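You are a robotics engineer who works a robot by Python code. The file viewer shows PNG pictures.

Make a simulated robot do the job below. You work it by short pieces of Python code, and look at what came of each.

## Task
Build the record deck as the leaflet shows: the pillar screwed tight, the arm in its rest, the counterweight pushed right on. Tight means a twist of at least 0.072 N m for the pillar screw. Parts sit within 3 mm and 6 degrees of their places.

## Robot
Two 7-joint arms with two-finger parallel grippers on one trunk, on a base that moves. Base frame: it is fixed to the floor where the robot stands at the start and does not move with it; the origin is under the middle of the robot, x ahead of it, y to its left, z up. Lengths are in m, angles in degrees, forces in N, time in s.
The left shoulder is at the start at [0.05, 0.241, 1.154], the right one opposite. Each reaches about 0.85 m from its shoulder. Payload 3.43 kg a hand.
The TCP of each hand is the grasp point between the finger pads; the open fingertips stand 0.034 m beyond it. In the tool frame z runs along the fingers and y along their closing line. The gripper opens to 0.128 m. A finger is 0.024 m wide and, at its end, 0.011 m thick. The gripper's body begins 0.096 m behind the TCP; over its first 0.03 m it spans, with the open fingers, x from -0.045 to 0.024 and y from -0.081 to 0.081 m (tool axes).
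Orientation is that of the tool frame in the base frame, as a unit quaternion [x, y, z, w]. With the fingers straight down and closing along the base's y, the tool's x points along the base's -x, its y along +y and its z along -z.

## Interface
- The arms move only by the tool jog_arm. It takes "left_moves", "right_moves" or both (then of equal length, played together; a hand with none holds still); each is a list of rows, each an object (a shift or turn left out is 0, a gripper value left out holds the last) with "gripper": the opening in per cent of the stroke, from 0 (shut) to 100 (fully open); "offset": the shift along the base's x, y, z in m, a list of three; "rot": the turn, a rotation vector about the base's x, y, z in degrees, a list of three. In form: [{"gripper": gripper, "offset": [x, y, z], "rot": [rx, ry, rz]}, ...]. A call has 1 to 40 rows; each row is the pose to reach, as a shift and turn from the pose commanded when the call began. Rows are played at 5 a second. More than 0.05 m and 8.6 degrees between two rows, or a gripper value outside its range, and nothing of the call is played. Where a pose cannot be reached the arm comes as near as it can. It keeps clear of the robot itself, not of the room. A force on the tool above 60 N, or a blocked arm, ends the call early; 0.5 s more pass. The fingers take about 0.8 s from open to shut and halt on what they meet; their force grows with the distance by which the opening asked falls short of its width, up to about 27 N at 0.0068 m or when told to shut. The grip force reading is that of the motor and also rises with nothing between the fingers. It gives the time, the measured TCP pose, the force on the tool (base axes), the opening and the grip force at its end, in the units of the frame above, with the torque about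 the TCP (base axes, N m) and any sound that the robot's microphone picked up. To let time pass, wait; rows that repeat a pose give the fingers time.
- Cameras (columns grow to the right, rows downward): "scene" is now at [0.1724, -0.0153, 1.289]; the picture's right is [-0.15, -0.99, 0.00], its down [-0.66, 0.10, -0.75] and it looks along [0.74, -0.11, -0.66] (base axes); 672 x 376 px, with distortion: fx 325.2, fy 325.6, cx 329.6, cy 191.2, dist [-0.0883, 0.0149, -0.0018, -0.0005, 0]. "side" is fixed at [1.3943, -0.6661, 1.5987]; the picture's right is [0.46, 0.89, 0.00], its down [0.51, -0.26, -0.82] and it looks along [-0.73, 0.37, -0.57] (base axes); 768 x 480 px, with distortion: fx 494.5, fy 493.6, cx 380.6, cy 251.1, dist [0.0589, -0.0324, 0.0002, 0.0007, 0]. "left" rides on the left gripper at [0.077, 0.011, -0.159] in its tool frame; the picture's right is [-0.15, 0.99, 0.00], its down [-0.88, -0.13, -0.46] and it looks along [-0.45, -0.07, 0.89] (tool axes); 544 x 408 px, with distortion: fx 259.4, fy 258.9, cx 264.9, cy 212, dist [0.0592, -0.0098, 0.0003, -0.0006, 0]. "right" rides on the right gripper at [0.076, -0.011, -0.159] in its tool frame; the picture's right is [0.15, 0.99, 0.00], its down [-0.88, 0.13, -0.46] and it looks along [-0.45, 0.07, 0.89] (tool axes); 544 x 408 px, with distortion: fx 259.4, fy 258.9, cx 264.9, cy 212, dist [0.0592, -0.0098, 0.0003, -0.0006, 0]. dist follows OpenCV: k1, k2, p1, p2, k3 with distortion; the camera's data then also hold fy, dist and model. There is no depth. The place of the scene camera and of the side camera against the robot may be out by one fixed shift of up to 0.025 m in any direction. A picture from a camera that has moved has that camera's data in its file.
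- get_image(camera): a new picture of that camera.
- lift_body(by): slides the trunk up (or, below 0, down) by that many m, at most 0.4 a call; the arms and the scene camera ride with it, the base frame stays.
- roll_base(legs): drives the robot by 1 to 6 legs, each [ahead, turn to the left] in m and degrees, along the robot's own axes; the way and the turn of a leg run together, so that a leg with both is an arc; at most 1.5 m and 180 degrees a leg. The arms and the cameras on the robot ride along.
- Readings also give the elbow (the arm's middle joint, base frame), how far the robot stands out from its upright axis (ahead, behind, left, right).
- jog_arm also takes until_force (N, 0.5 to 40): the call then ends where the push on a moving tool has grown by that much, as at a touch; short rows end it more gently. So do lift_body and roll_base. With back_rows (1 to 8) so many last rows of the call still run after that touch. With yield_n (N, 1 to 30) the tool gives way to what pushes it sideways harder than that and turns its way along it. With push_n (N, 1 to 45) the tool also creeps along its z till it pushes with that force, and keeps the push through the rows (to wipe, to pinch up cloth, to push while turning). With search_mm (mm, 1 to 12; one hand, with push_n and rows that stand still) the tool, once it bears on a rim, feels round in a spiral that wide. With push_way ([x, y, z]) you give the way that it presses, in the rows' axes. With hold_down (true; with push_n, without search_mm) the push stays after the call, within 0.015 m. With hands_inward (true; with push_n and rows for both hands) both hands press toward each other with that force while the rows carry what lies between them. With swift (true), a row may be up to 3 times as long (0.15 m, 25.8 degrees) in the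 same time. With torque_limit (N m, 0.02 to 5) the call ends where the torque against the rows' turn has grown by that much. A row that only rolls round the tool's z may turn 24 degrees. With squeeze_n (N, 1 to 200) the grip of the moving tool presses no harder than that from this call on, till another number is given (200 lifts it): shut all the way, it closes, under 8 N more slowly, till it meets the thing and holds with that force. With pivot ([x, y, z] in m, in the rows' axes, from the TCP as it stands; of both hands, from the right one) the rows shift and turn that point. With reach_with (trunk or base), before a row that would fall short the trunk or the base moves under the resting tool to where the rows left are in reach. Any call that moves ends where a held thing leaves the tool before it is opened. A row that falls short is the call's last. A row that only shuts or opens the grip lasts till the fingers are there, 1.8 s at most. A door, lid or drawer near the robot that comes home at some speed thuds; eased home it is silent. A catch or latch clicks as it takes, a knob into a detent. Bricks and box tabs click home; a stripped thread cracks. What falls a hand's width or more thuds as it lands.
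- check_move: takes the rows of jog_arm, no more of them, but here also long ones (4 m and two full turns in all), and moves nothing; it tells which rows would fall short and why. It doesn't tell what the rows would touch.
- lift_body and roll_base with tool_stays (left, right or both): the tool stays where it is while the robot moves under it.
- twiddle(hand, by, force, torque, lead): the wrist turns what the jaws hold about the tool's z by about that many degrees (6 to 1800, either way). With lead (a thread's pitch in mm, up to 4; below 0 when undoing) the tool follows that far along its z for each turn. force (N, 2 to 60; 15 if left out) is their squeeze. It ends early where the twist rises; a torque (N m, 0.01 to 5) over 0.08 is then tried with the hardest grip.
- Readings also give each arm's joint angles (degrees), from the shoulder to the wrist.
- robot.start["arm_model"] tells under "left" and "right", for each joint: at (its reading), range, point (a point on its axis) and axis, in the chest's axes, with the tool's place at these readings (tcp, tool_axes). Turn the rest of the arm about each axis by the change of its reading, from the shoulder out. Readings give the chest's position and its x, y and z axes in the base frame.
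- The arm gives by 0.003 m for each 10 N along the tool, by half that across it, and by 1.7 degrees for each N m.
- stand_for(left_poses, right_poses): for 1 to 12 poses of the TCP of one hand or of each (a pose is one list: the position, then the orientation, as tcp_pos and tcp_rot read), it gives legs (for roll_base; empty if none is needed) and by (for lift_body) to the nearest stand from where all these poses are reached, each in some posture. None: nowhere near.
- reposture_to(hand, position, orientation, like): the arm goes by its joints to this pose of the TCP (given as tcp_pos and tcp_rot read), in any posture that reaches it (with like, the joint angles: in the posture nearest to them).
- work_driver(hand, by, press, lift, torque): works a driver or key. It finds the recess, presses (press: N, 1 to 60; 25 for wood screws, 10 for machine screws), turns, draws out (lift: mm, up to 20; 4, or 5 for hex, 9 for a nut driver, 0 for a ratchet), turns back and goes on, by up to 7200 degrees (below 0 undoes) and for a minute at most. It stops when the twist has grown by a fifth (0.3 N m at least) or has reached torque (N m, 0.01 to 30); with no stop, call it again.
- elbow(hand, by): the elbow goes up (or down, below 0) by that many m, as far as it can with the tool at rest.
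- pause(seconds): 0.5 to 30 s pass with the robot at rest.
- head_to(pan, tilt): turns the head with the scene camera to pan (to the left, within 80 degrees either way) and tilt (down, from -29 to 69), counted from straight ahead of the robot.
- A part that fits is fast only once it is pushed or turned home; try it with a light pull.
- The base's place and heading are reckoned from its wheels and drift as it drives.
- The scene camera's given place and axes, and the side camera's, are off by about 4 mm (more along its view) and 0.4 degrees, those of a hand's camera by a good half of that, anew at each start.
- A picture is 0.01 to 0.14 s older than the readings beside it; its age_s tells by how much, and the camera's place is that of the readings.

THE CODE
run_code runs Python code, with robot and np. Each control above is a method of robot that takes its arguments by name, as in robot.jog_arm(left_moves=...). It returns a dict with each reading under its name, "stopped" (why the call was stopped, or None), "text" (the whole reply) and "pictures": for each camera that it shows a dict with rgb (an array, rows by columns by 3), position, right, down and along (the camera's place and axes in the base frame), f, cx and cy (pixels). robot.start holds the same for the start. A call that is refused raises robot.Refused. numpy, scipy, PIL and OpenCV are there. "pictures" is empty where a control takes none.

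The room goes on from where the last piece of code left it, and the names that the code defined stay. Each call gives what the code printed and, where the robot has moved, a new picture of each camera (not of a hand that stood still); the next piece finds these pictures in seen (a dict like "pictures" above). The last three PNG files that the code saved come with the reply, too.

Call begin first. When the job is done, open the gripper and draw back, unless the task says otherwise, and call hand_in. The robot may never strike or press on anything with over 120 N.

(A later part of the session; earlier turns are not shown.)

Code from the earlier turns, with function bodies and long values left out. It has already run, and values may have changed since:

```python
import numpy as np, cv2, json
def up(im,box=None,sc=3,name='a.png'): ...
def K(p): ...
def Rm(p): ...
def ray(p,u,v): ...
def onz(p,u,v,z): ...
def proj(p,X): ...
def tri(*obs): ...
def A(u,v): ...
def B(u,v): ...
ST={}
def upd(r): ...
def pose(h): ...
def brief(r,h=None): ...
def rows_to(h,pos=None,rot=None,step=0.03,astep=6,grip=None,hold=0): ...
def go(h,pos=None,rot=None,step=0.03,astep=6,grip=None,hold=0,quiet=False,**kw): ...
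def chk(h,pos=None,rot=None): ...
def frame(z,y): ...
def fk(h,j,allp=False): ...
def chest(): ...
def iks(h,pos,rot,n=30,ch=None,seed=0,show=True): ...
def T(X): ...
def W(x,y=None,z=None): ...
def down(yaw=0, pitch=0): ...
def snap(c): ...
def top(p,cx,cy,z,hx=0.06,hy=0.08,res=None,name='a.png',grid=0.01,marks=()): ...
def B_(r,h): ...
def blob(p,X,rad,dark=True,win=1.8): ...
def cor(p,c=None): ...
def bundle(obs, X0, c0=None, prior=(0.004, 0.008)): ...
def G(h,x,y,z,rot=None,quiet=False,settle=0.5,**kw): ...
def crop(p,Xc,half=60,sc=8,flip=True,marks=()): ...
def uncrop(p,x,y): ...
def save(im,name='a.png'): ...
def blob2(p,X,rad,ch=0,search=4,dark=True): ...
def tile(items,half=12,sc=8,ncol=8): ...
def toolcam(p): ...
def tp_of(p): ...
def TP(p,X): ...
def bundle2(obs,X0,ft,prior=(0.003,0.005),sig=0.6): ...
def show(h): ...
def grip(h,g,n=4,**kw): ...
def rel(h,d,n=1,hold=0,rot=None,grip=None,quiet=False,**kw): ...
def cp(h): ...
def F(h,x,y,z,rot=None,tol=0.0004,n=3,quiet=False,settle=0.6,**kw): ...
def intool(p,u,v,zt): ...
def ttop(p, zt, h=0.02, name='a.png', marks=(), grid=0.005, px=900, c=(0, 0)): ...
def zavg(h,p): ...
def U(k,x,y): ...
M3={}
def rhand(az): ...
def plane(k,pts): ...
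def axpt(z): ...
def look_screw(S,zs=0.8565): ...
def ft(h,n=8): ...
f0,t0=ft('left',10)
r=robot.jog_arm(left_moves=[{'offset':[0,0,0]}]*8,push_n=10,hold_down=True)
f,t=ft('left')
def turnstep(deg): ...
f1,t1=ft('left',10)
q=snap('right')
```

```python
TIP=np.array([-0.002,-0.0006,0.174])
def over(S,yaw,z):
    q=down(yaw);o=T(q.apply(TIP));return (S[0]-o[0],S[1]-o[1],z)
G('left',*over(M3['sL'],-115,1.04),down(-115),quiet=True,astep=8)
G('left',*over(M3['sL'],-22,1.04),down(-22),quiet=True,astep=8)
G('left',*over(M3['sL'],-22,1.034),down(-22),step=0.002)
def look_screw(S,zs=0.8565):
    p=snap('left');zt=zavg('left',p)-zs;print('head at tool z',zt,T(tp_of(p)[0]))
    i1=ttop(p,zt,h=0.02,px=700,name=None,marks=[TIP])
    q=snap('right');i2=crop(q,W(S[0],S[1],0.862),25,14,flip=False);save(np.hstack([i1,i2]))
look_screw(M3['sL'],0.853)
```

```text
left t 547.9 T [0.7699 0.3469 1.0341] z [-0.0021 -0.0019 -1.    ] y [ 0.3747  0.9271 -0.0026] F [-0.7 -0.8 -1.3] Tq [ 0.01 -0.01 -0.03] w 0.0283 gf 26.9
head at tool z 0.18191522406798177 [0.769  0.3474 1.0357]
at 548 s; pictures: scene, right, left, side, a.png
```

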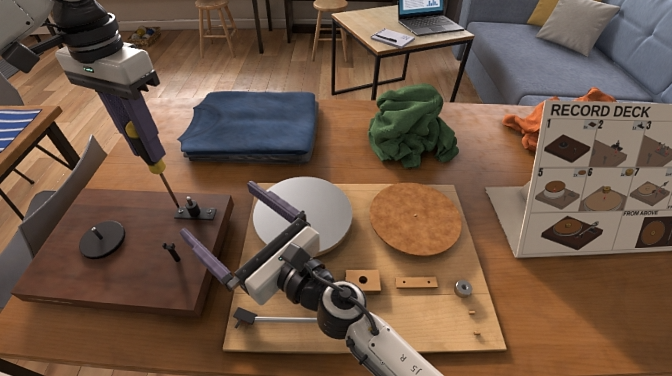

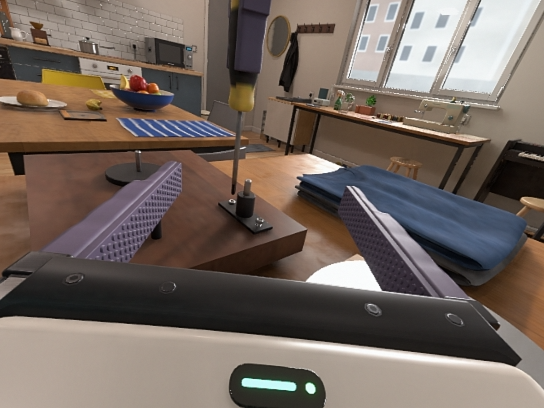

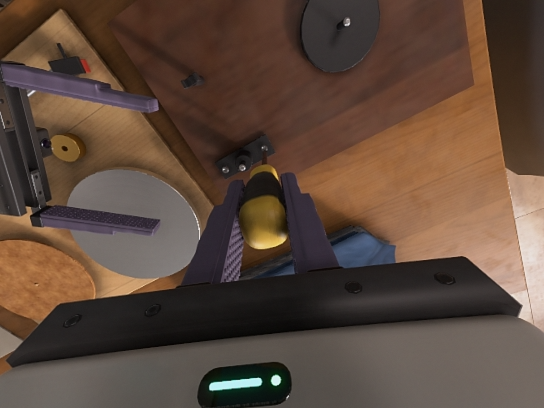

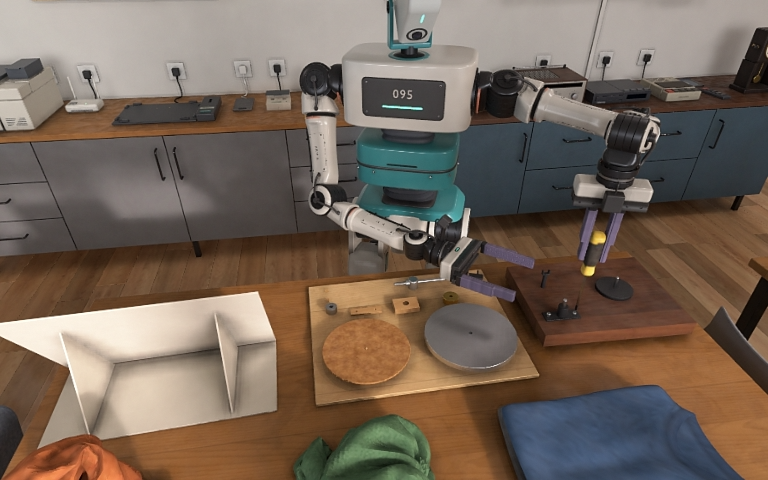

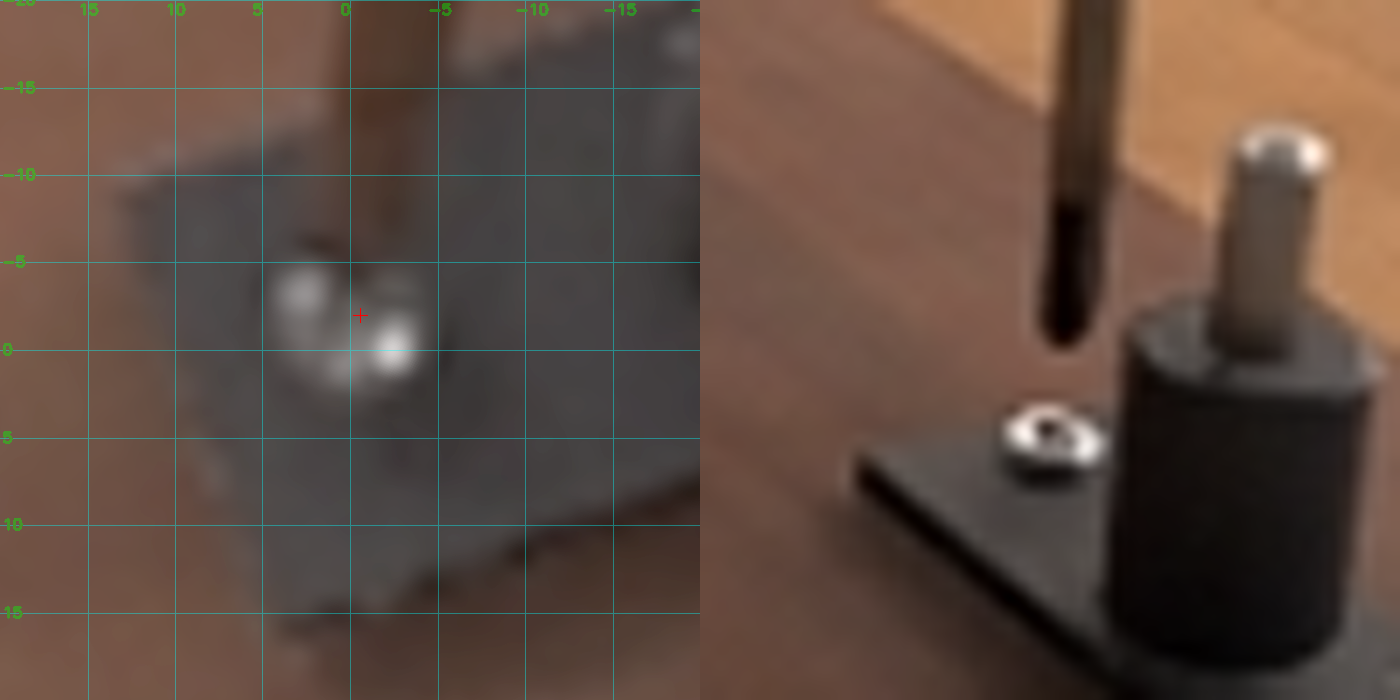

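```python
def odd(r): return [l for l in r['text'].split('\n') if not l.startswith(('time_s','left_','right_','trunk travel','robot x','stands out','chest','head pan')) and 'joints allow' not in l]
rel('left',(0,0.0004,-0.013),n=10,until_force=3)
r=robot.jog_arm(left_moves=[{'offset':[0,0,0]}]*8,push_n=10,hold_down=True);B_(r,'left')
def slowturn(total,lim,per=1.5,push=10):
    q=pose('left')[1];z=np.array([0,0,-1.]);n=int(round(abs(total)/per));j0=ST['left_joint angles'][6];q0=q
    rows=[{'rot':list(map(float,z*total*(i+1)/n))} for i in range(n)]
    r=robot.jog_arm(left_moves=rows,push_n=push,hold_down=True,torque_limit=lim,pivot=list(map(float,q.apply(TIP))));upd(r)
    d=(pose('left')[1]*q0.inv()).as_rotvec(degrees=True)
    print('lim',lim,'turned %.1f'%-d[2],'j7',ST['left_joint angles'][6],'z %.4f'%ST['left_tcp_pos'][2],'F',r['left_force'],'T',r['left_torque'],'w',r['left_grip_width'],odd(r));return r
r=slowturn(45,0.08)
```

```text
left t 550.6 T [0.7685 0.3486 1.0238] z [-0.0041 -0.0039 -1.    ] y [ 0.3723  0.9281 -0.0051] F [-0.2 -0.8 -0.2] Tq [-0.07 -0.03 -0.04] w 0.0283 gf 27.3
STOPPED stopped in row 10 (left hand): the force on the tool changed by as much as was asked; the commanded pose now lies on the row's line, as far along as the tool got
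  > left joints allow a turn about the tool's z of: [190.0, -150.0]
  > stopped in row 10 (left hand): the force on the tool changed by as much as was asked; the commanded pose now lies on the row's line, as far along as the tool got
left t 552.7 T [0.7687 0.3491 1.0238] z [-0.0022 -0.0059 -1.    ] y [ 0.3706  0.9288 -0.0063] F [-1.2 -1.  10. ] Tq [-0.13  0.19  0.  ] w 0.0283 gf 27.0
  > left joints allow a turn about the tool's z of: [190.0, -150.0]
lim 0.08 turned 4.1 j7 16.8 z 1.0247 F [-0.6, -0.4, -0.9] T [-0.04, -0.01, 0.06] w 0.0283 ['stopped in row 4 (left hand): the torque grew by the amount asked; the commanded pose is now the measured one']
at 555 s; pictures: scene, right, left, side
```

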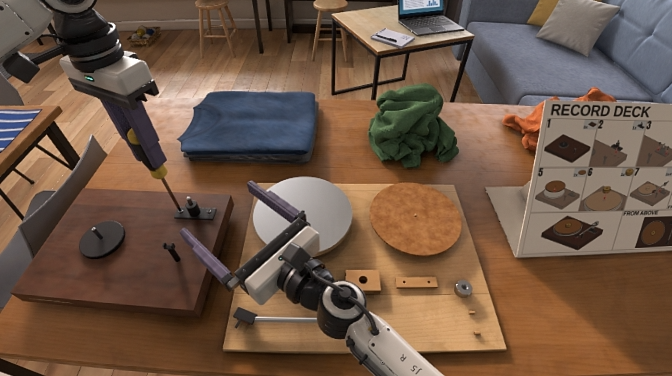

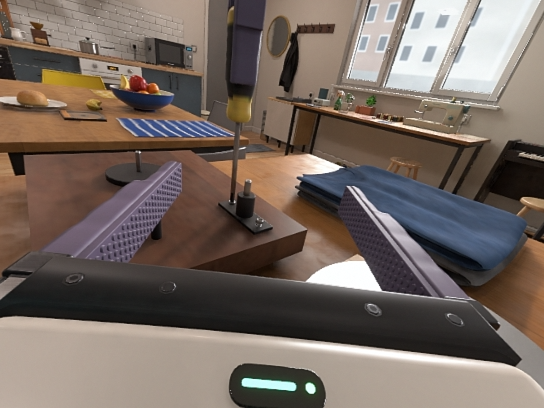

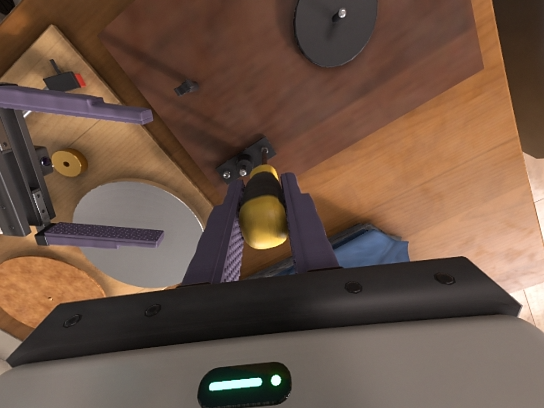

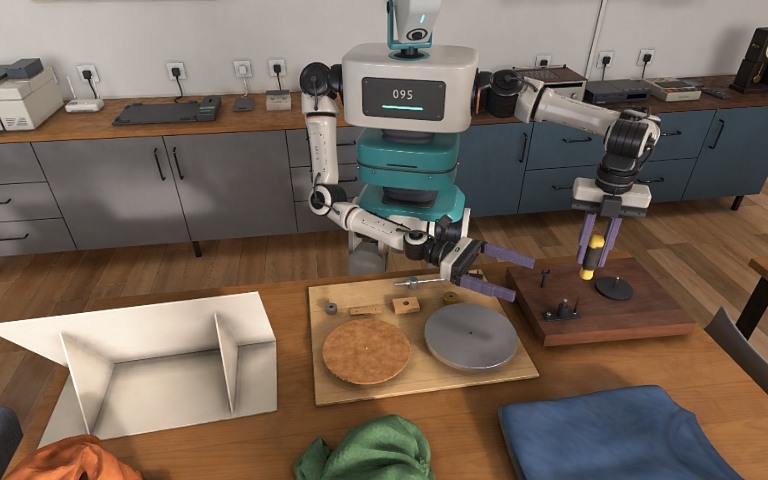

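```python
def test(lim,total=24,back=2.0,per=1.0):
    robot.jog_arm(left_moves=[{'rot':[0,0,back]}]*2)
    r=upd(robot.jog_arm(left_moves=[{'offset':[0,0,0]}]*8,push_n=10,hold_down=True))
    f,t=ft('left',4);print('start j7',ST['left_joint angles'][6],'F',np.round(f,1),'T',np.round(t,3))
    return slowturn(total,lim,per)
r=test(0.11)
```

```text
start j7 18.3 F [-0.5  0.4  7.9] T [0.046 0.117 0.038]
lim 0.11 turned 0.8 j7 17.4 z 1.0245 F [-0.9, 0.2, -0.8] T [0.06, 0.12, 0.07] w 0.0283 ['stopped in row 3 (left hand): the torque grew by the amount asked; the commanded pose is now the measured one']
at 560 s; pictures: scene, side
```

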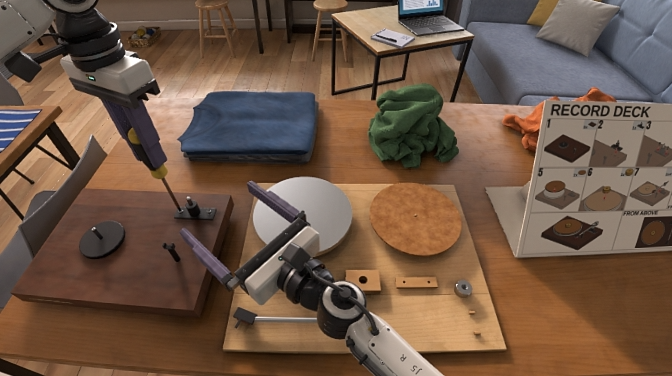

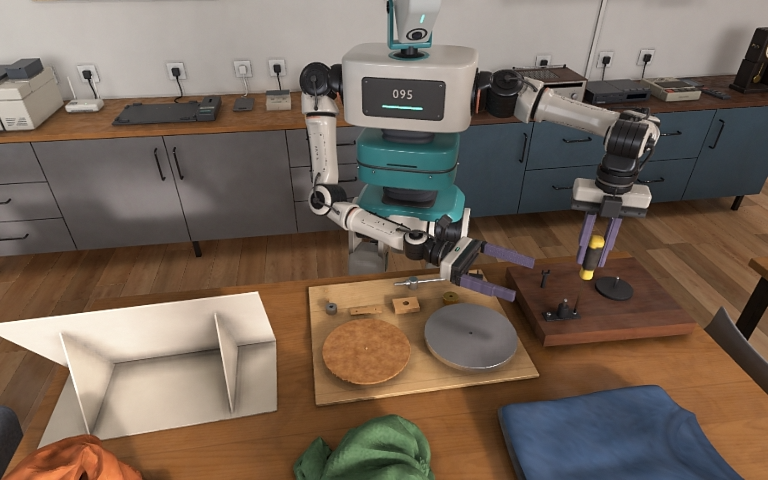

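```python
robot.jog_arm(left_moves=[{'rot':[0,0,1.5]}]*2)
rel('left',(0,0,0.012),n=4,quiet=True)
rel('left',(0,0,0.05),n=3,quiet=True)
upd(robot.pause(seconds=0.5));show('left')
G('left',*over(M3['sR'],-10,1.085),down(-10),quiet=True,step=0.02)
G('left',*over(M3['sR'],-10,1.050),down(-10),step=0.008,quiet=True)
G('left',*over(M3['sR'],-10,1.038),down(-10),step=0.003,settle=1)
look_screw(M3['sR'],0.8565)
```

```text
left t 564.0 T [0.768  0.3476 1.0852] z [ 0.0017 -0.0061 -1.    ] y [ 0.4021  0.9156 -0.0049] F [ 0.3 -0.4 -0.5] Tq [-0.02 -0.02  0.01] w 0.0283 gf 26.7
left t 570.1 T [0.7658 0.2881 1.0365] z [ 0.0021 -0.0019 -1.    ] y [ 0.1675  0.9859 -0.0015] F [ 0.6 -0.4 -1.8] Tq [-0.02  0.03  0.02] w 0.0283 gf 26.4
head at tool z 0.18030179141060243 [0.7667 0.2868 1.0371]
at 570 s; pictures: scene, left, side, a.png
```

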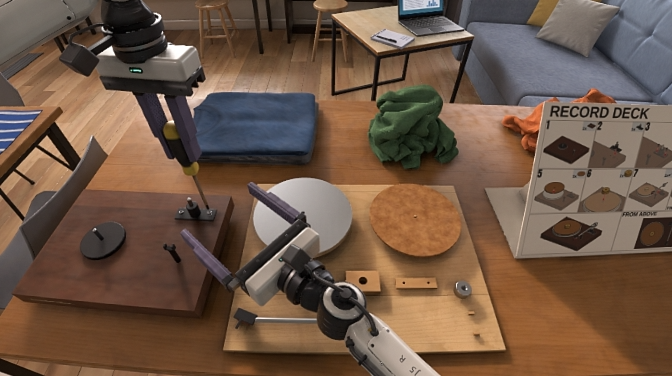

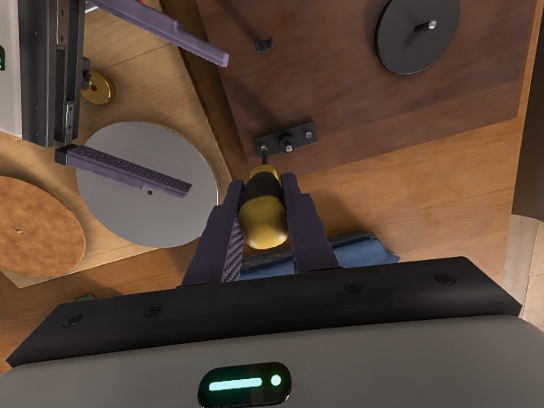

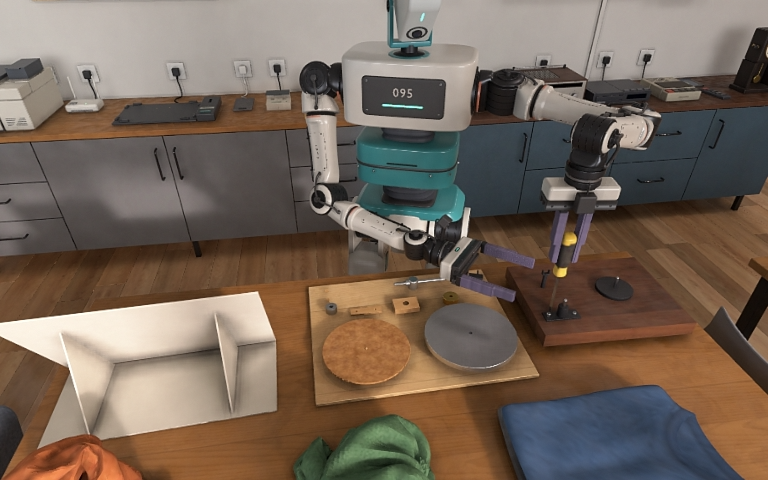

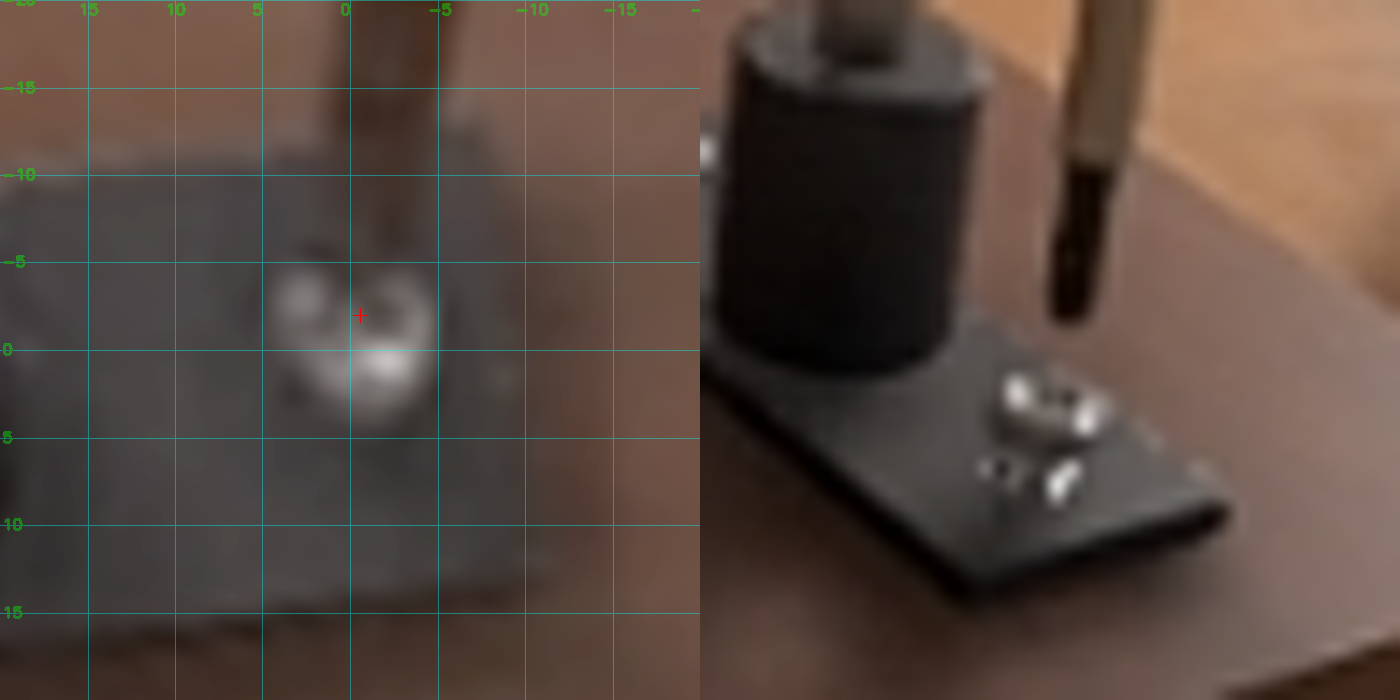

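```python
r=robot.work_driver(hand='left',by=2600,press=10,lift=4,torque=0.11)
B_(r,'left');print(ST['left_joint angles'])
look_screw(M3['sR'],0.855)
```

```text
left t 631.1 T [0.7668 0.2878 1.0311] z [ 0.0109 -0.0041 -0.9999] y [ 0.0573 -0.9983  0.0047] F [-0.1 -0.4 -1.1] Tq [-0.01 -0.03 -0.03] w 0.0283 gf 27.4
  > turned: 565.0
[67.2, 67.2, -52.6, 101.3, 83.9, -106.9, -124.7]
head at tool z 0.17700758394915628 [0.7671 0.2873 1.0329]
at 631 s; pictures: scene, right, left, side, a.png
```

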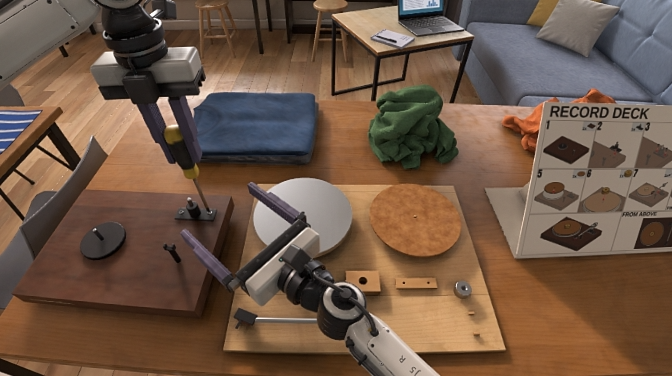

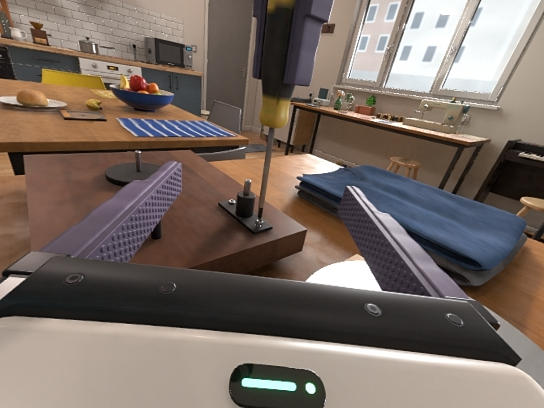

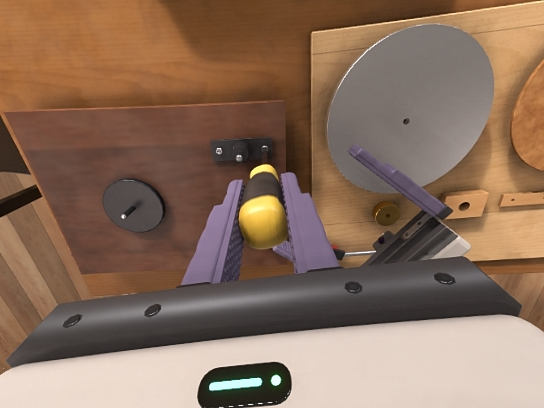

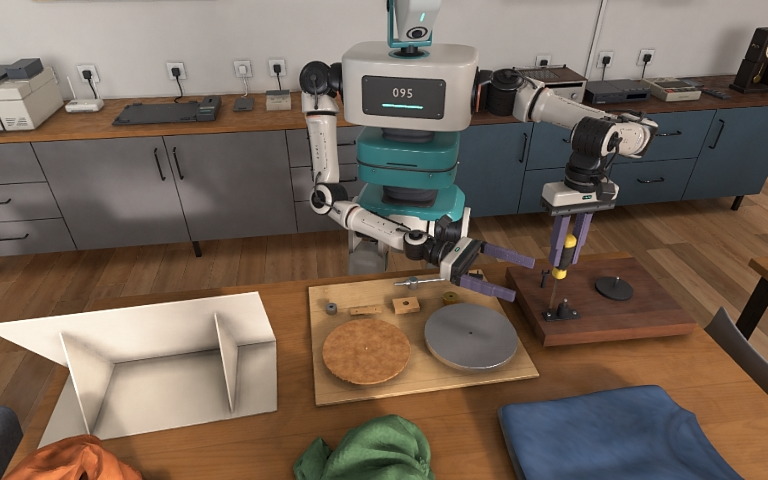

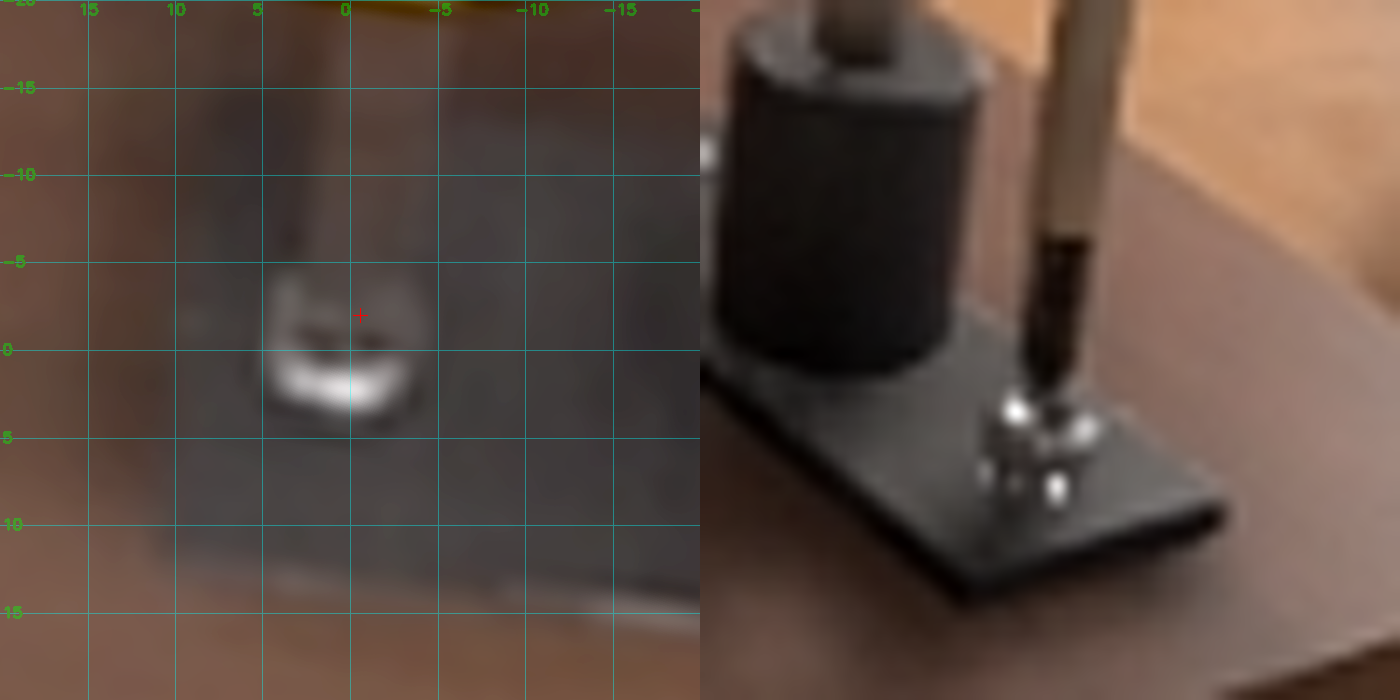

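```python
robot.jog_arm(left_moves=[{'rot':[0,0,1.5]}]*2)
rel('left',(0,0,-0.009),n=8,until_force=3)
r=robot.jog_arm(left_moves=[{'offset':[0,0,0]}]*8,push_n=10,hold_down=True);B_(r,'left')
r=slowturn(24,0.08,1.0)
f,t=ft('left',6);print(f,t)
look_screw(M3['sR'],0.855)
```

```text
left t 633.6 T [0.7675 0.2894 1.0267] z [ 0.0125 -0.0118 -0.9999] y [ 0.0835 -0.9964  0.0128] F [ 0.2 -0.8 -0.4] Tq [-0.16  0.01 -0.05] w 0.0283 gf 26.8
STOPPED stopped in row 7 (left hand): the force on the tool changed by as much as was asked; the commanded pose now lies on the row's line, as far along as the tool got
  > left joints allow a turn about the tool's z of: [40.0, -290.0]
  > stopped in row 7 (left hand): the force on the tool changed by as much as was asked; the commanded pose now lies on the row's line, as far along as the tool got
left t 635.3 T [0.7682 0.2884 1.0258] z [ 0.0079 -0.0086 -0.9999] y [ 0.0934 -0.9956  0.0093] F [ 0.4 -1.5  9.8] Tq [-0.17  0.04 -0.02] w 0.0283 gf 26.5
  > left joints allow a turn about the tool's z of: [40.0, -290.0]
lim 0.08 turned 24.3 j7 -147.5 z 1.0266 F [-0.7, -1.0, 9.5] T [-0.03, 0.13, -0.01] w 0.0283 []
[-0.3979 -0.67    9.6167] [-0.1007  0.085  -0.0117]
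head at tool z 0.1711808292439656 [0.768  0.2881 1.0258]
at 644 s; pictures: scene, right, left, side, a.png
```

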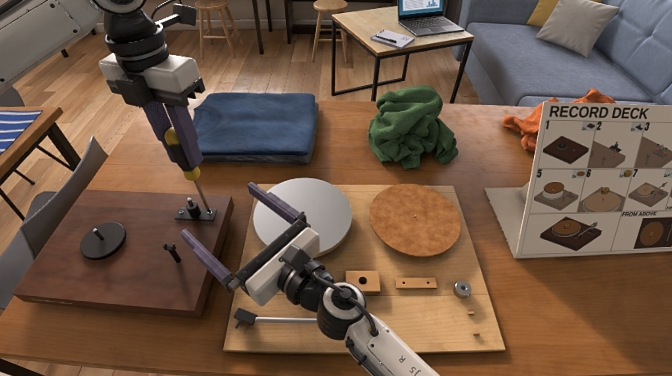

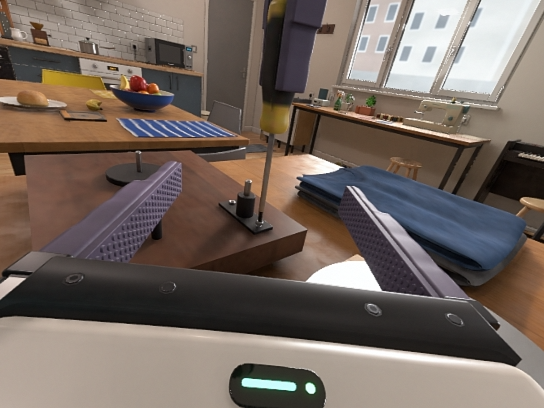

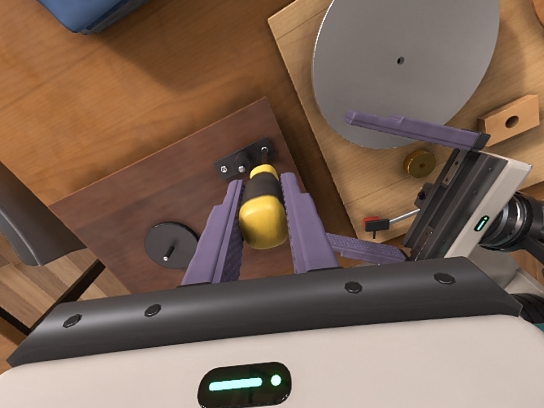

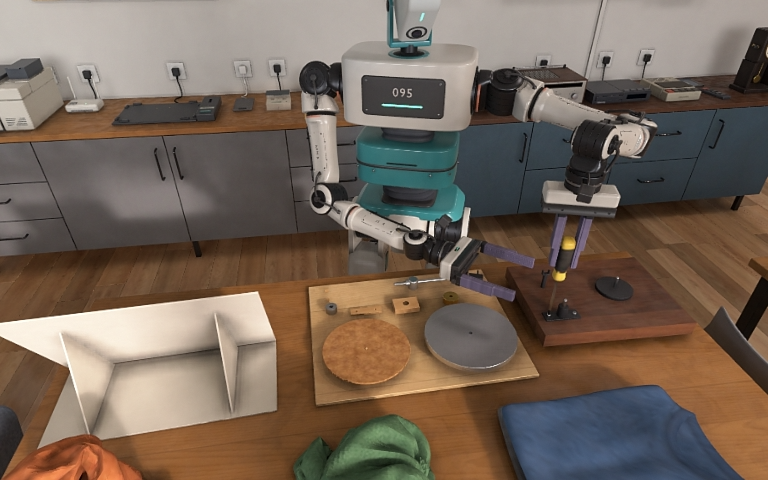

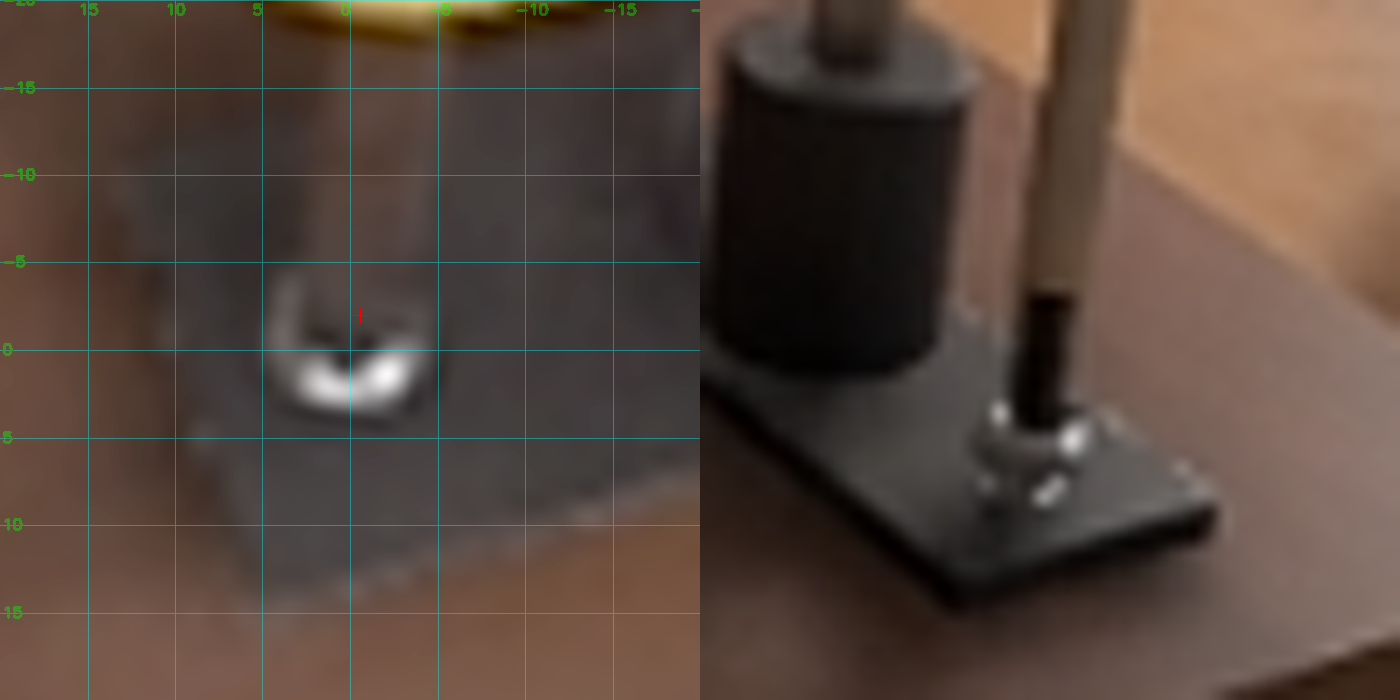

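```python
robot.jog_arm(left_moves=[{'rot':[0,0,1.0]}]*2)
rel('left',(0,0,0.010),n=4,hold=1)
for k in range(2):
    r=robot.work_driver(hand='left',by=2000,press=10,lift=4,torque=0.11)
    B_(r,'left');print(ST['left_joint angles'])
    if r['stopped'] or len(odd(r))>1:break
    rel('left',(0,0,0.0015),n=1,hold=1,quiet=True)
look_screw(M3['sR'],0.853)
```

```text
left t 645.1 T [0.769  0.2883 1.0297] z [ 0.012   0.002  -0.9999] y [-0.3105 -0.9506 -0.0056] F [-0.7 -0.2 -0.9] Tq [ 0.02 -0.   -0.03] w 0.0283 gf 26.9
  > left joints allow a turn about the tool's z of: [20.0, -320.0]
left t 691.0 T [0.7674 0.2878 1.0296] z [ 0.0042 -0.0014 -1.    ] y [-0.0295 -0.9996  0.0013] F [-0.7  0.7 -0.9] Tq [0.04 0.01 0.  ] w 0.0283 gf 26.5
  > turned: 1000.0
[66.5, 66.4, -51.5, 100.6, 83.6, -107.8, -129.8]
left t 718.1 T [0.7659 0.2857 1.0244] z [ 0.0169 -0.0022 -0.9999] y [ 0.1513 -0.9885  0.0047] F [-0.2  0.7 -0.1] Tq [-0.04  0.09  0.03] w 0.0283 gf 26.7
STOPPED the twist has grown
  > turned: 23.0
  > stopped: the twist has grown
[65.0, 67.0, -51.3, 101.9, 82.7, -106.3, -119.0]
head at tool z 0.1717691037627267 [0.7662 0.2872 1.0251]
at 718 s; pictures: scene, right, left, side, a.png
```

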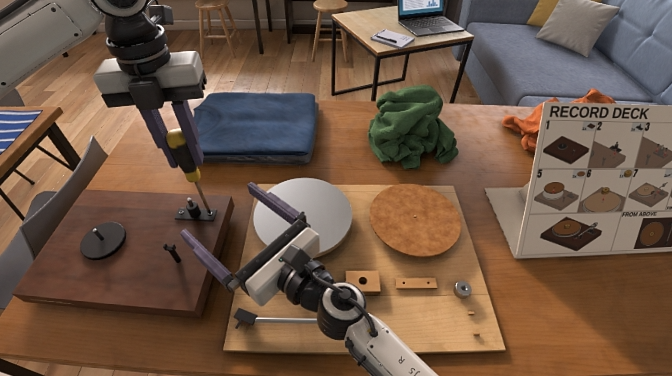

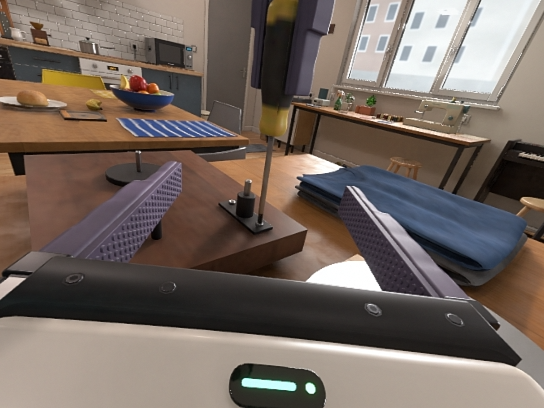

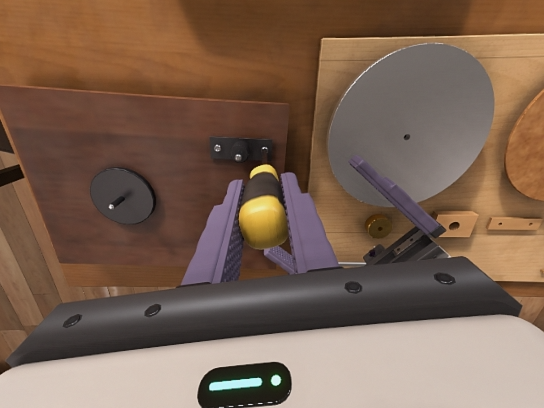

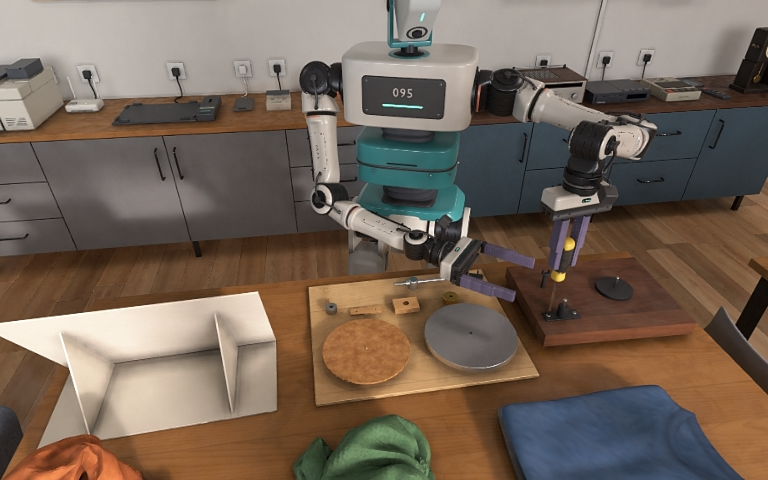

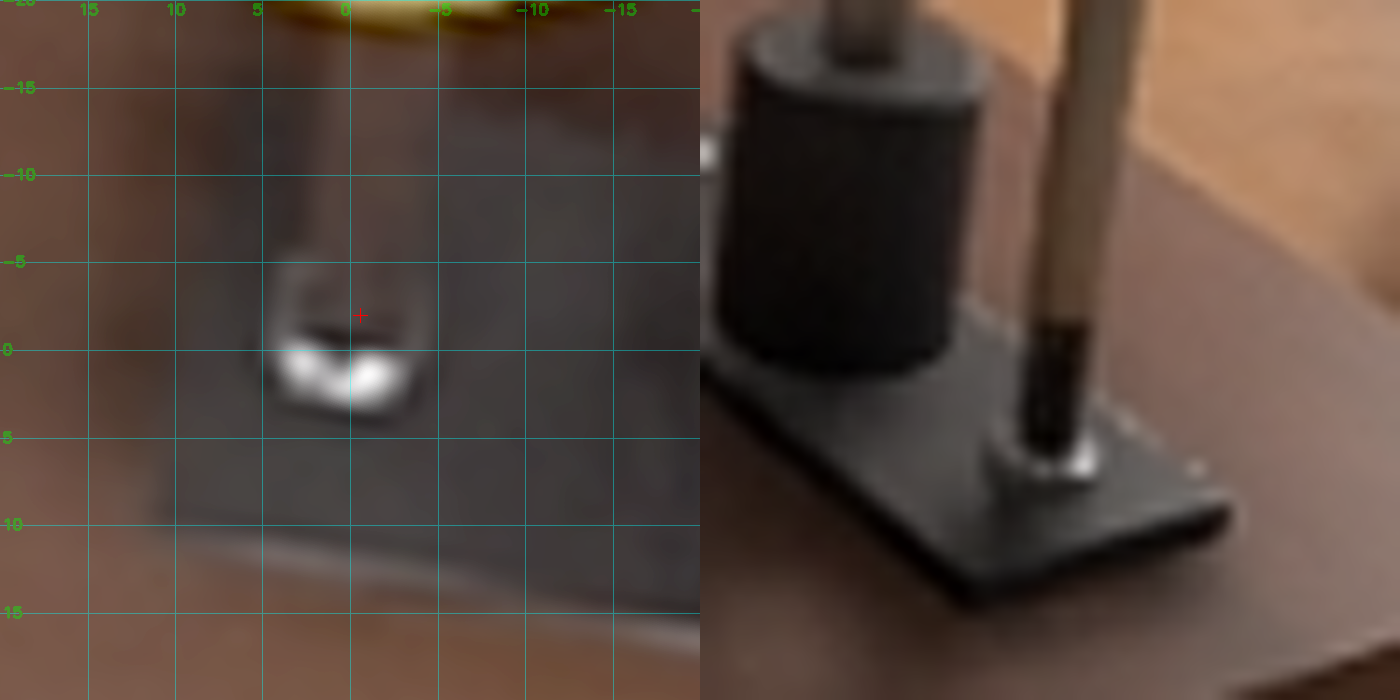

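```python
r=test(0.11,total=30)
```

```text
start j7 -117.5 F [-2.1  0.7  9.7] T [0.094 0.345 0.   ]
lim 0.11 turned 8.0 j7 -125.3 z 1.0238 F [-1.3, 0.3, -1.1] T [0.08, 0.11, 0.03] w 0.0283 ['stopped in row 10 (left hand): the torque grew by the amount asked; the commanded pose is now the measured one']
at 726 s; pictures: scene, left, side
```

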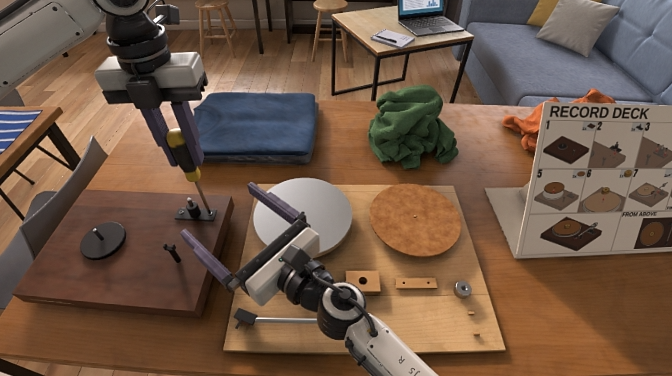

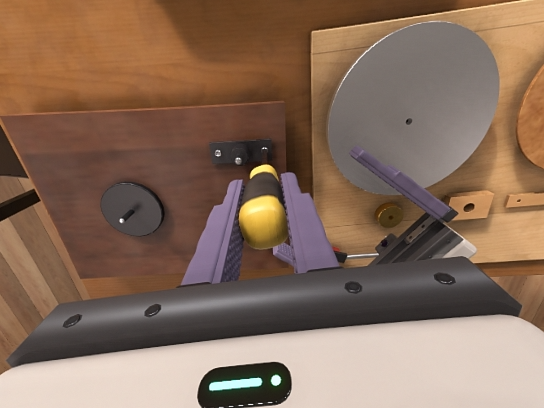

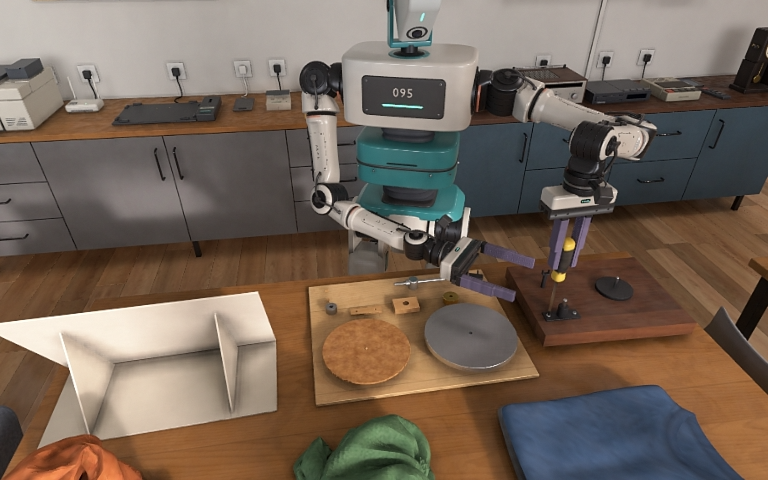

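```python
r=test(0.135,total=15,back=2.0)
f,t=ft('left',4);print(f,t)
```

```text
start j7 -123.4 F [-0.5  0.5  8.6] T [ 0.066  0.089 -0.008]
lim 0.135 turned 14.3 j7 -138.2 z 1.0247 F [0.0, 0.6, 8.3] T [0.1, 0.15, 0.14] w 0.0283 []
[-1.3991  0.0243  7.525 ] [0.0552 0.1883 0.0575]
at 738 s; pictures: scene, left, side
```

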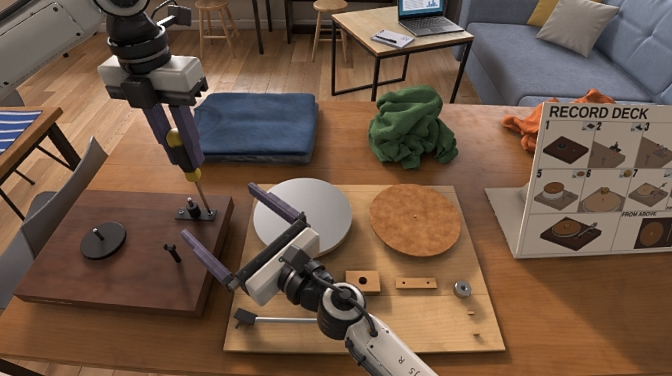

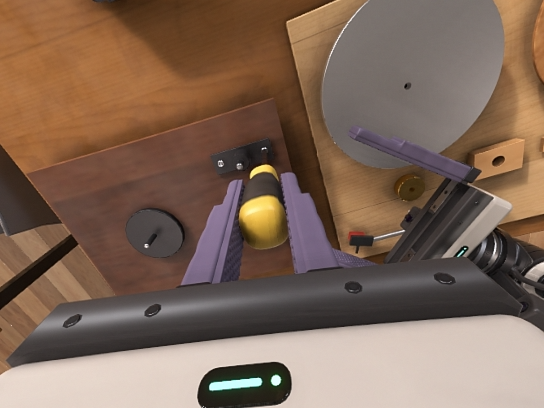

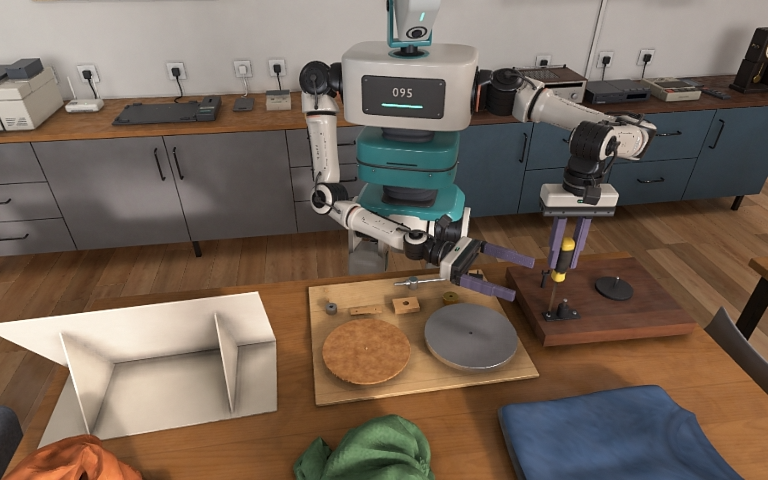

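```python
robot.jog_arm(left_moves=[{'rot':[0,0,1.5]}]*2)
rel('left',(0,0,0.015),n=5,quiet=True)
rel('left',(0,0,0.052),n=3,quiet=True)
upd(robot.pause(seconds=0.5));show('left')
G('left',*over(M3['sL'],-110,1.088),down(-110),quiet=True,astep=8)
G('left',*over(M3['sL'],-23,1.088),down(-23),quiet=True,astep=8)
G('left',*over(M3['sL'],-23,1.046),down(-23),step=0.008,quiet=True)
G('left',*over(M3['sL'],-23,1.034),down(-23),step=0.003,settle=1)
look_screw(M3['sL'],0.853)
```

```text
left t 741.8 T [0.7672 0.2858 1.0851] z [ 0.0183 -0.0026 -0.9998] y [-0.1536 -0.9881 -0.0002] F [-1.6 -0.7 -0.6] Tq [0.01 0.01 0.02] w 0.0283 gf 27.7
left t 752.3 T [0.7719 0.3474 1.0343] z [-0.0024 -0.0079 -1.    ] y [ 0.3922  0.9198 -0.0082] F [ 0.3 -0.1 -0.7] Tq [0.02 0.02 0.01] w 0.0283 gf 26.9
head at tool z 0.18105110129348767 [0.7719 0.3474 1.0338]
at 752 s; pictures: scene, right, left, side, a.png
```

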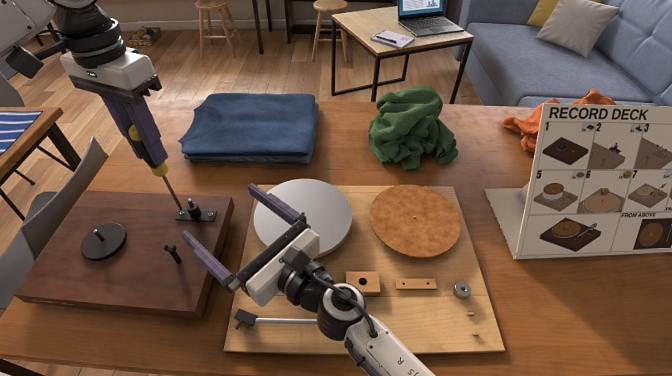

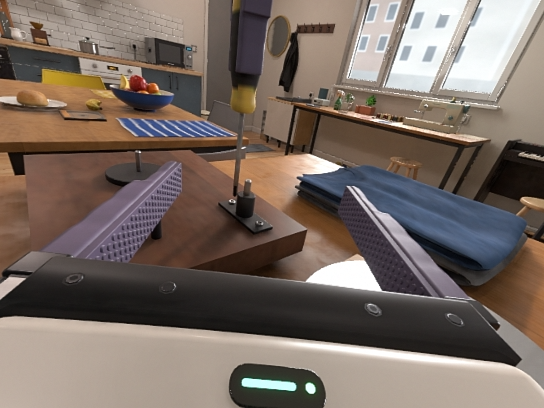

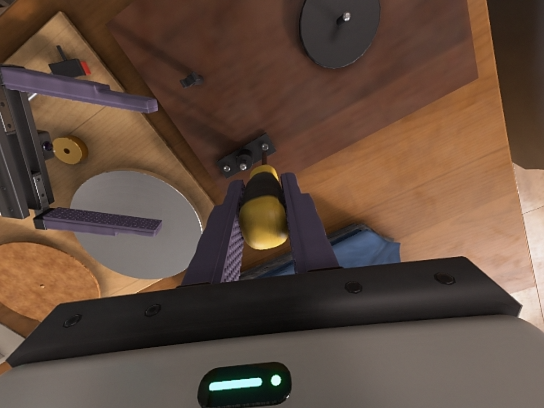

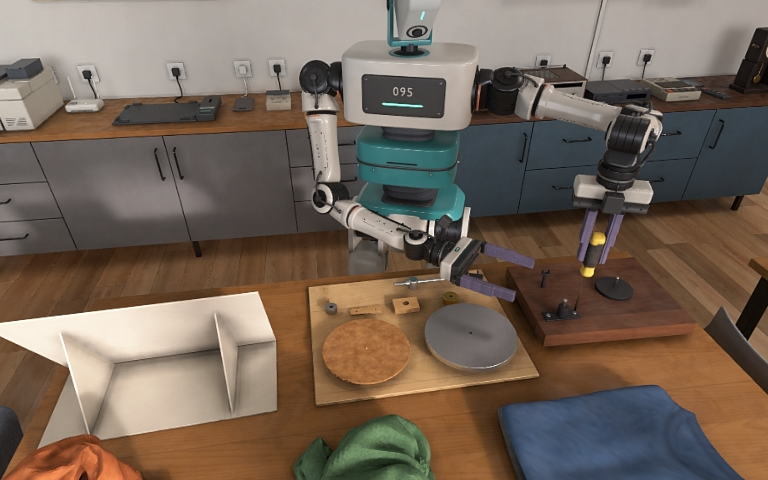

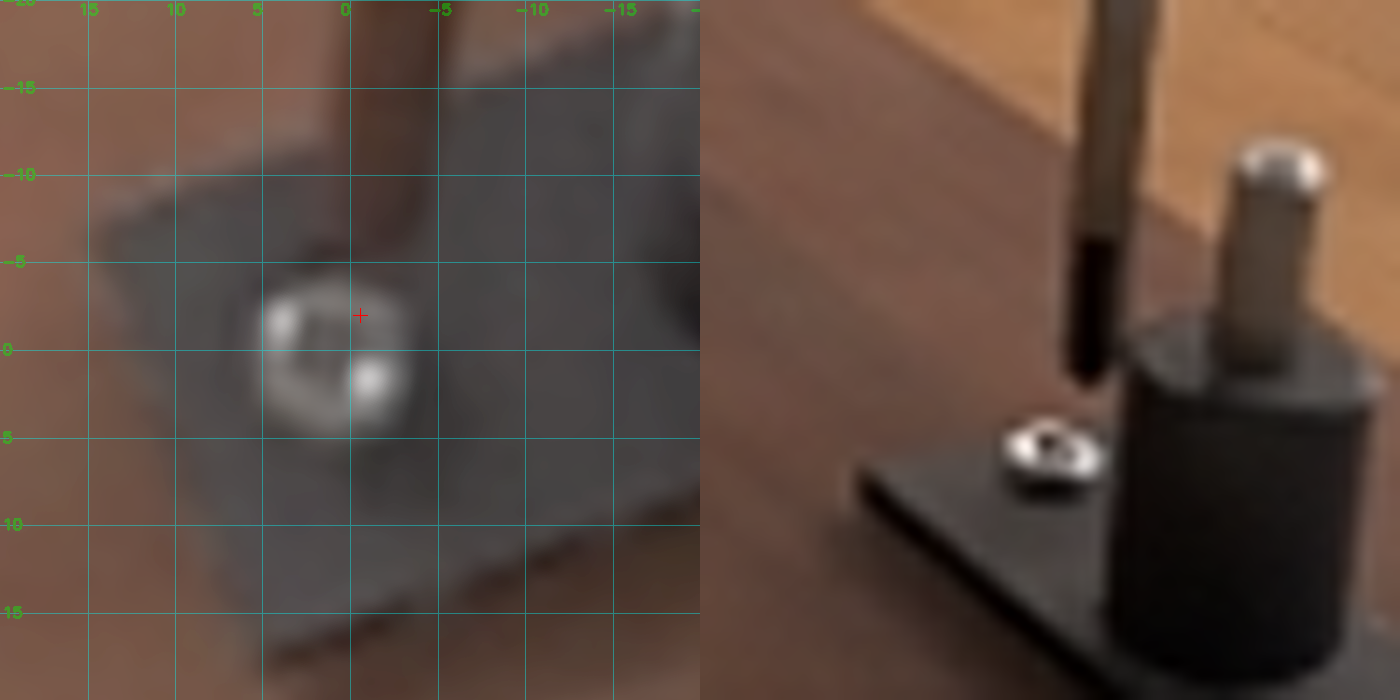

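```python
rel('left',(-0.0009,0.0018,-0.002),n=2,hold=2,quiet=True)
look_screw(M3['sL'],0.853)
rel('left',(0,0,-0.012),n=10,until_force=3)
r=robot.jog_arm(left_moves=[{'offset':[0,0,0]}]*8,push_n=10,hold_down=True);B_(r,'left')
f,t=ft('left',4);print(f,t)
if ST['left_tcp_pos'][2]<1.0256: r=slowturn(12,0.11,1.0)
```

```text
head at tool z 0.17850840205489038 [0.7695 0.3487 1.0314]
left t 755.4 T [0.7683 0.3495 1.0239] z [-0.0024 -0.0079 -1.    ] y [ 0.3922  0.9198 -0.0082] F [0.1 0.4 0.9] Tq [0.01 0.   0.02] w 0.0283 gf 26.8
STOPPED stopped in row 8 (left hand): the force on the tool changed by as much as was asked; the commanded pose now lies on the row's line, as far along as the tool got
  > left joints allow a turn about the tool's z of: [190.0, -150.0]
  > stopped in row 8 (left hand): the force on the tool changed by as much as was asked; the commanded pose now lies on the row's line, as far along as the tool got
left t 757.2 T [0.768  0.3494 1.0239] z [-0.0004 -0.008  -1.    ] y [ 0.3922  0.9198 -0.0075] F [-0.2  0.5  9. ] Tq [0.08 0.12 0.03] w 0.0283 gf 27.3
  > left joints allow a turn about the tool's z of: [190.0, -150.0]
[-1.204   0.4806  9.525 ] [ 0.0582  0.1132 -0.    ]
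lim 0.11 turned 3.1 j7 16.5 z 1.0239 F [-0.1, 0.2, 0.2] T [0.0, 0.1, 0.04] w 0.0283 ['stopped in row 5 (left hand): the torque grew by the amount asked; the commanded pose is now the measured one']
at 761 s; pictures: scene, right, left, side, a.png
```

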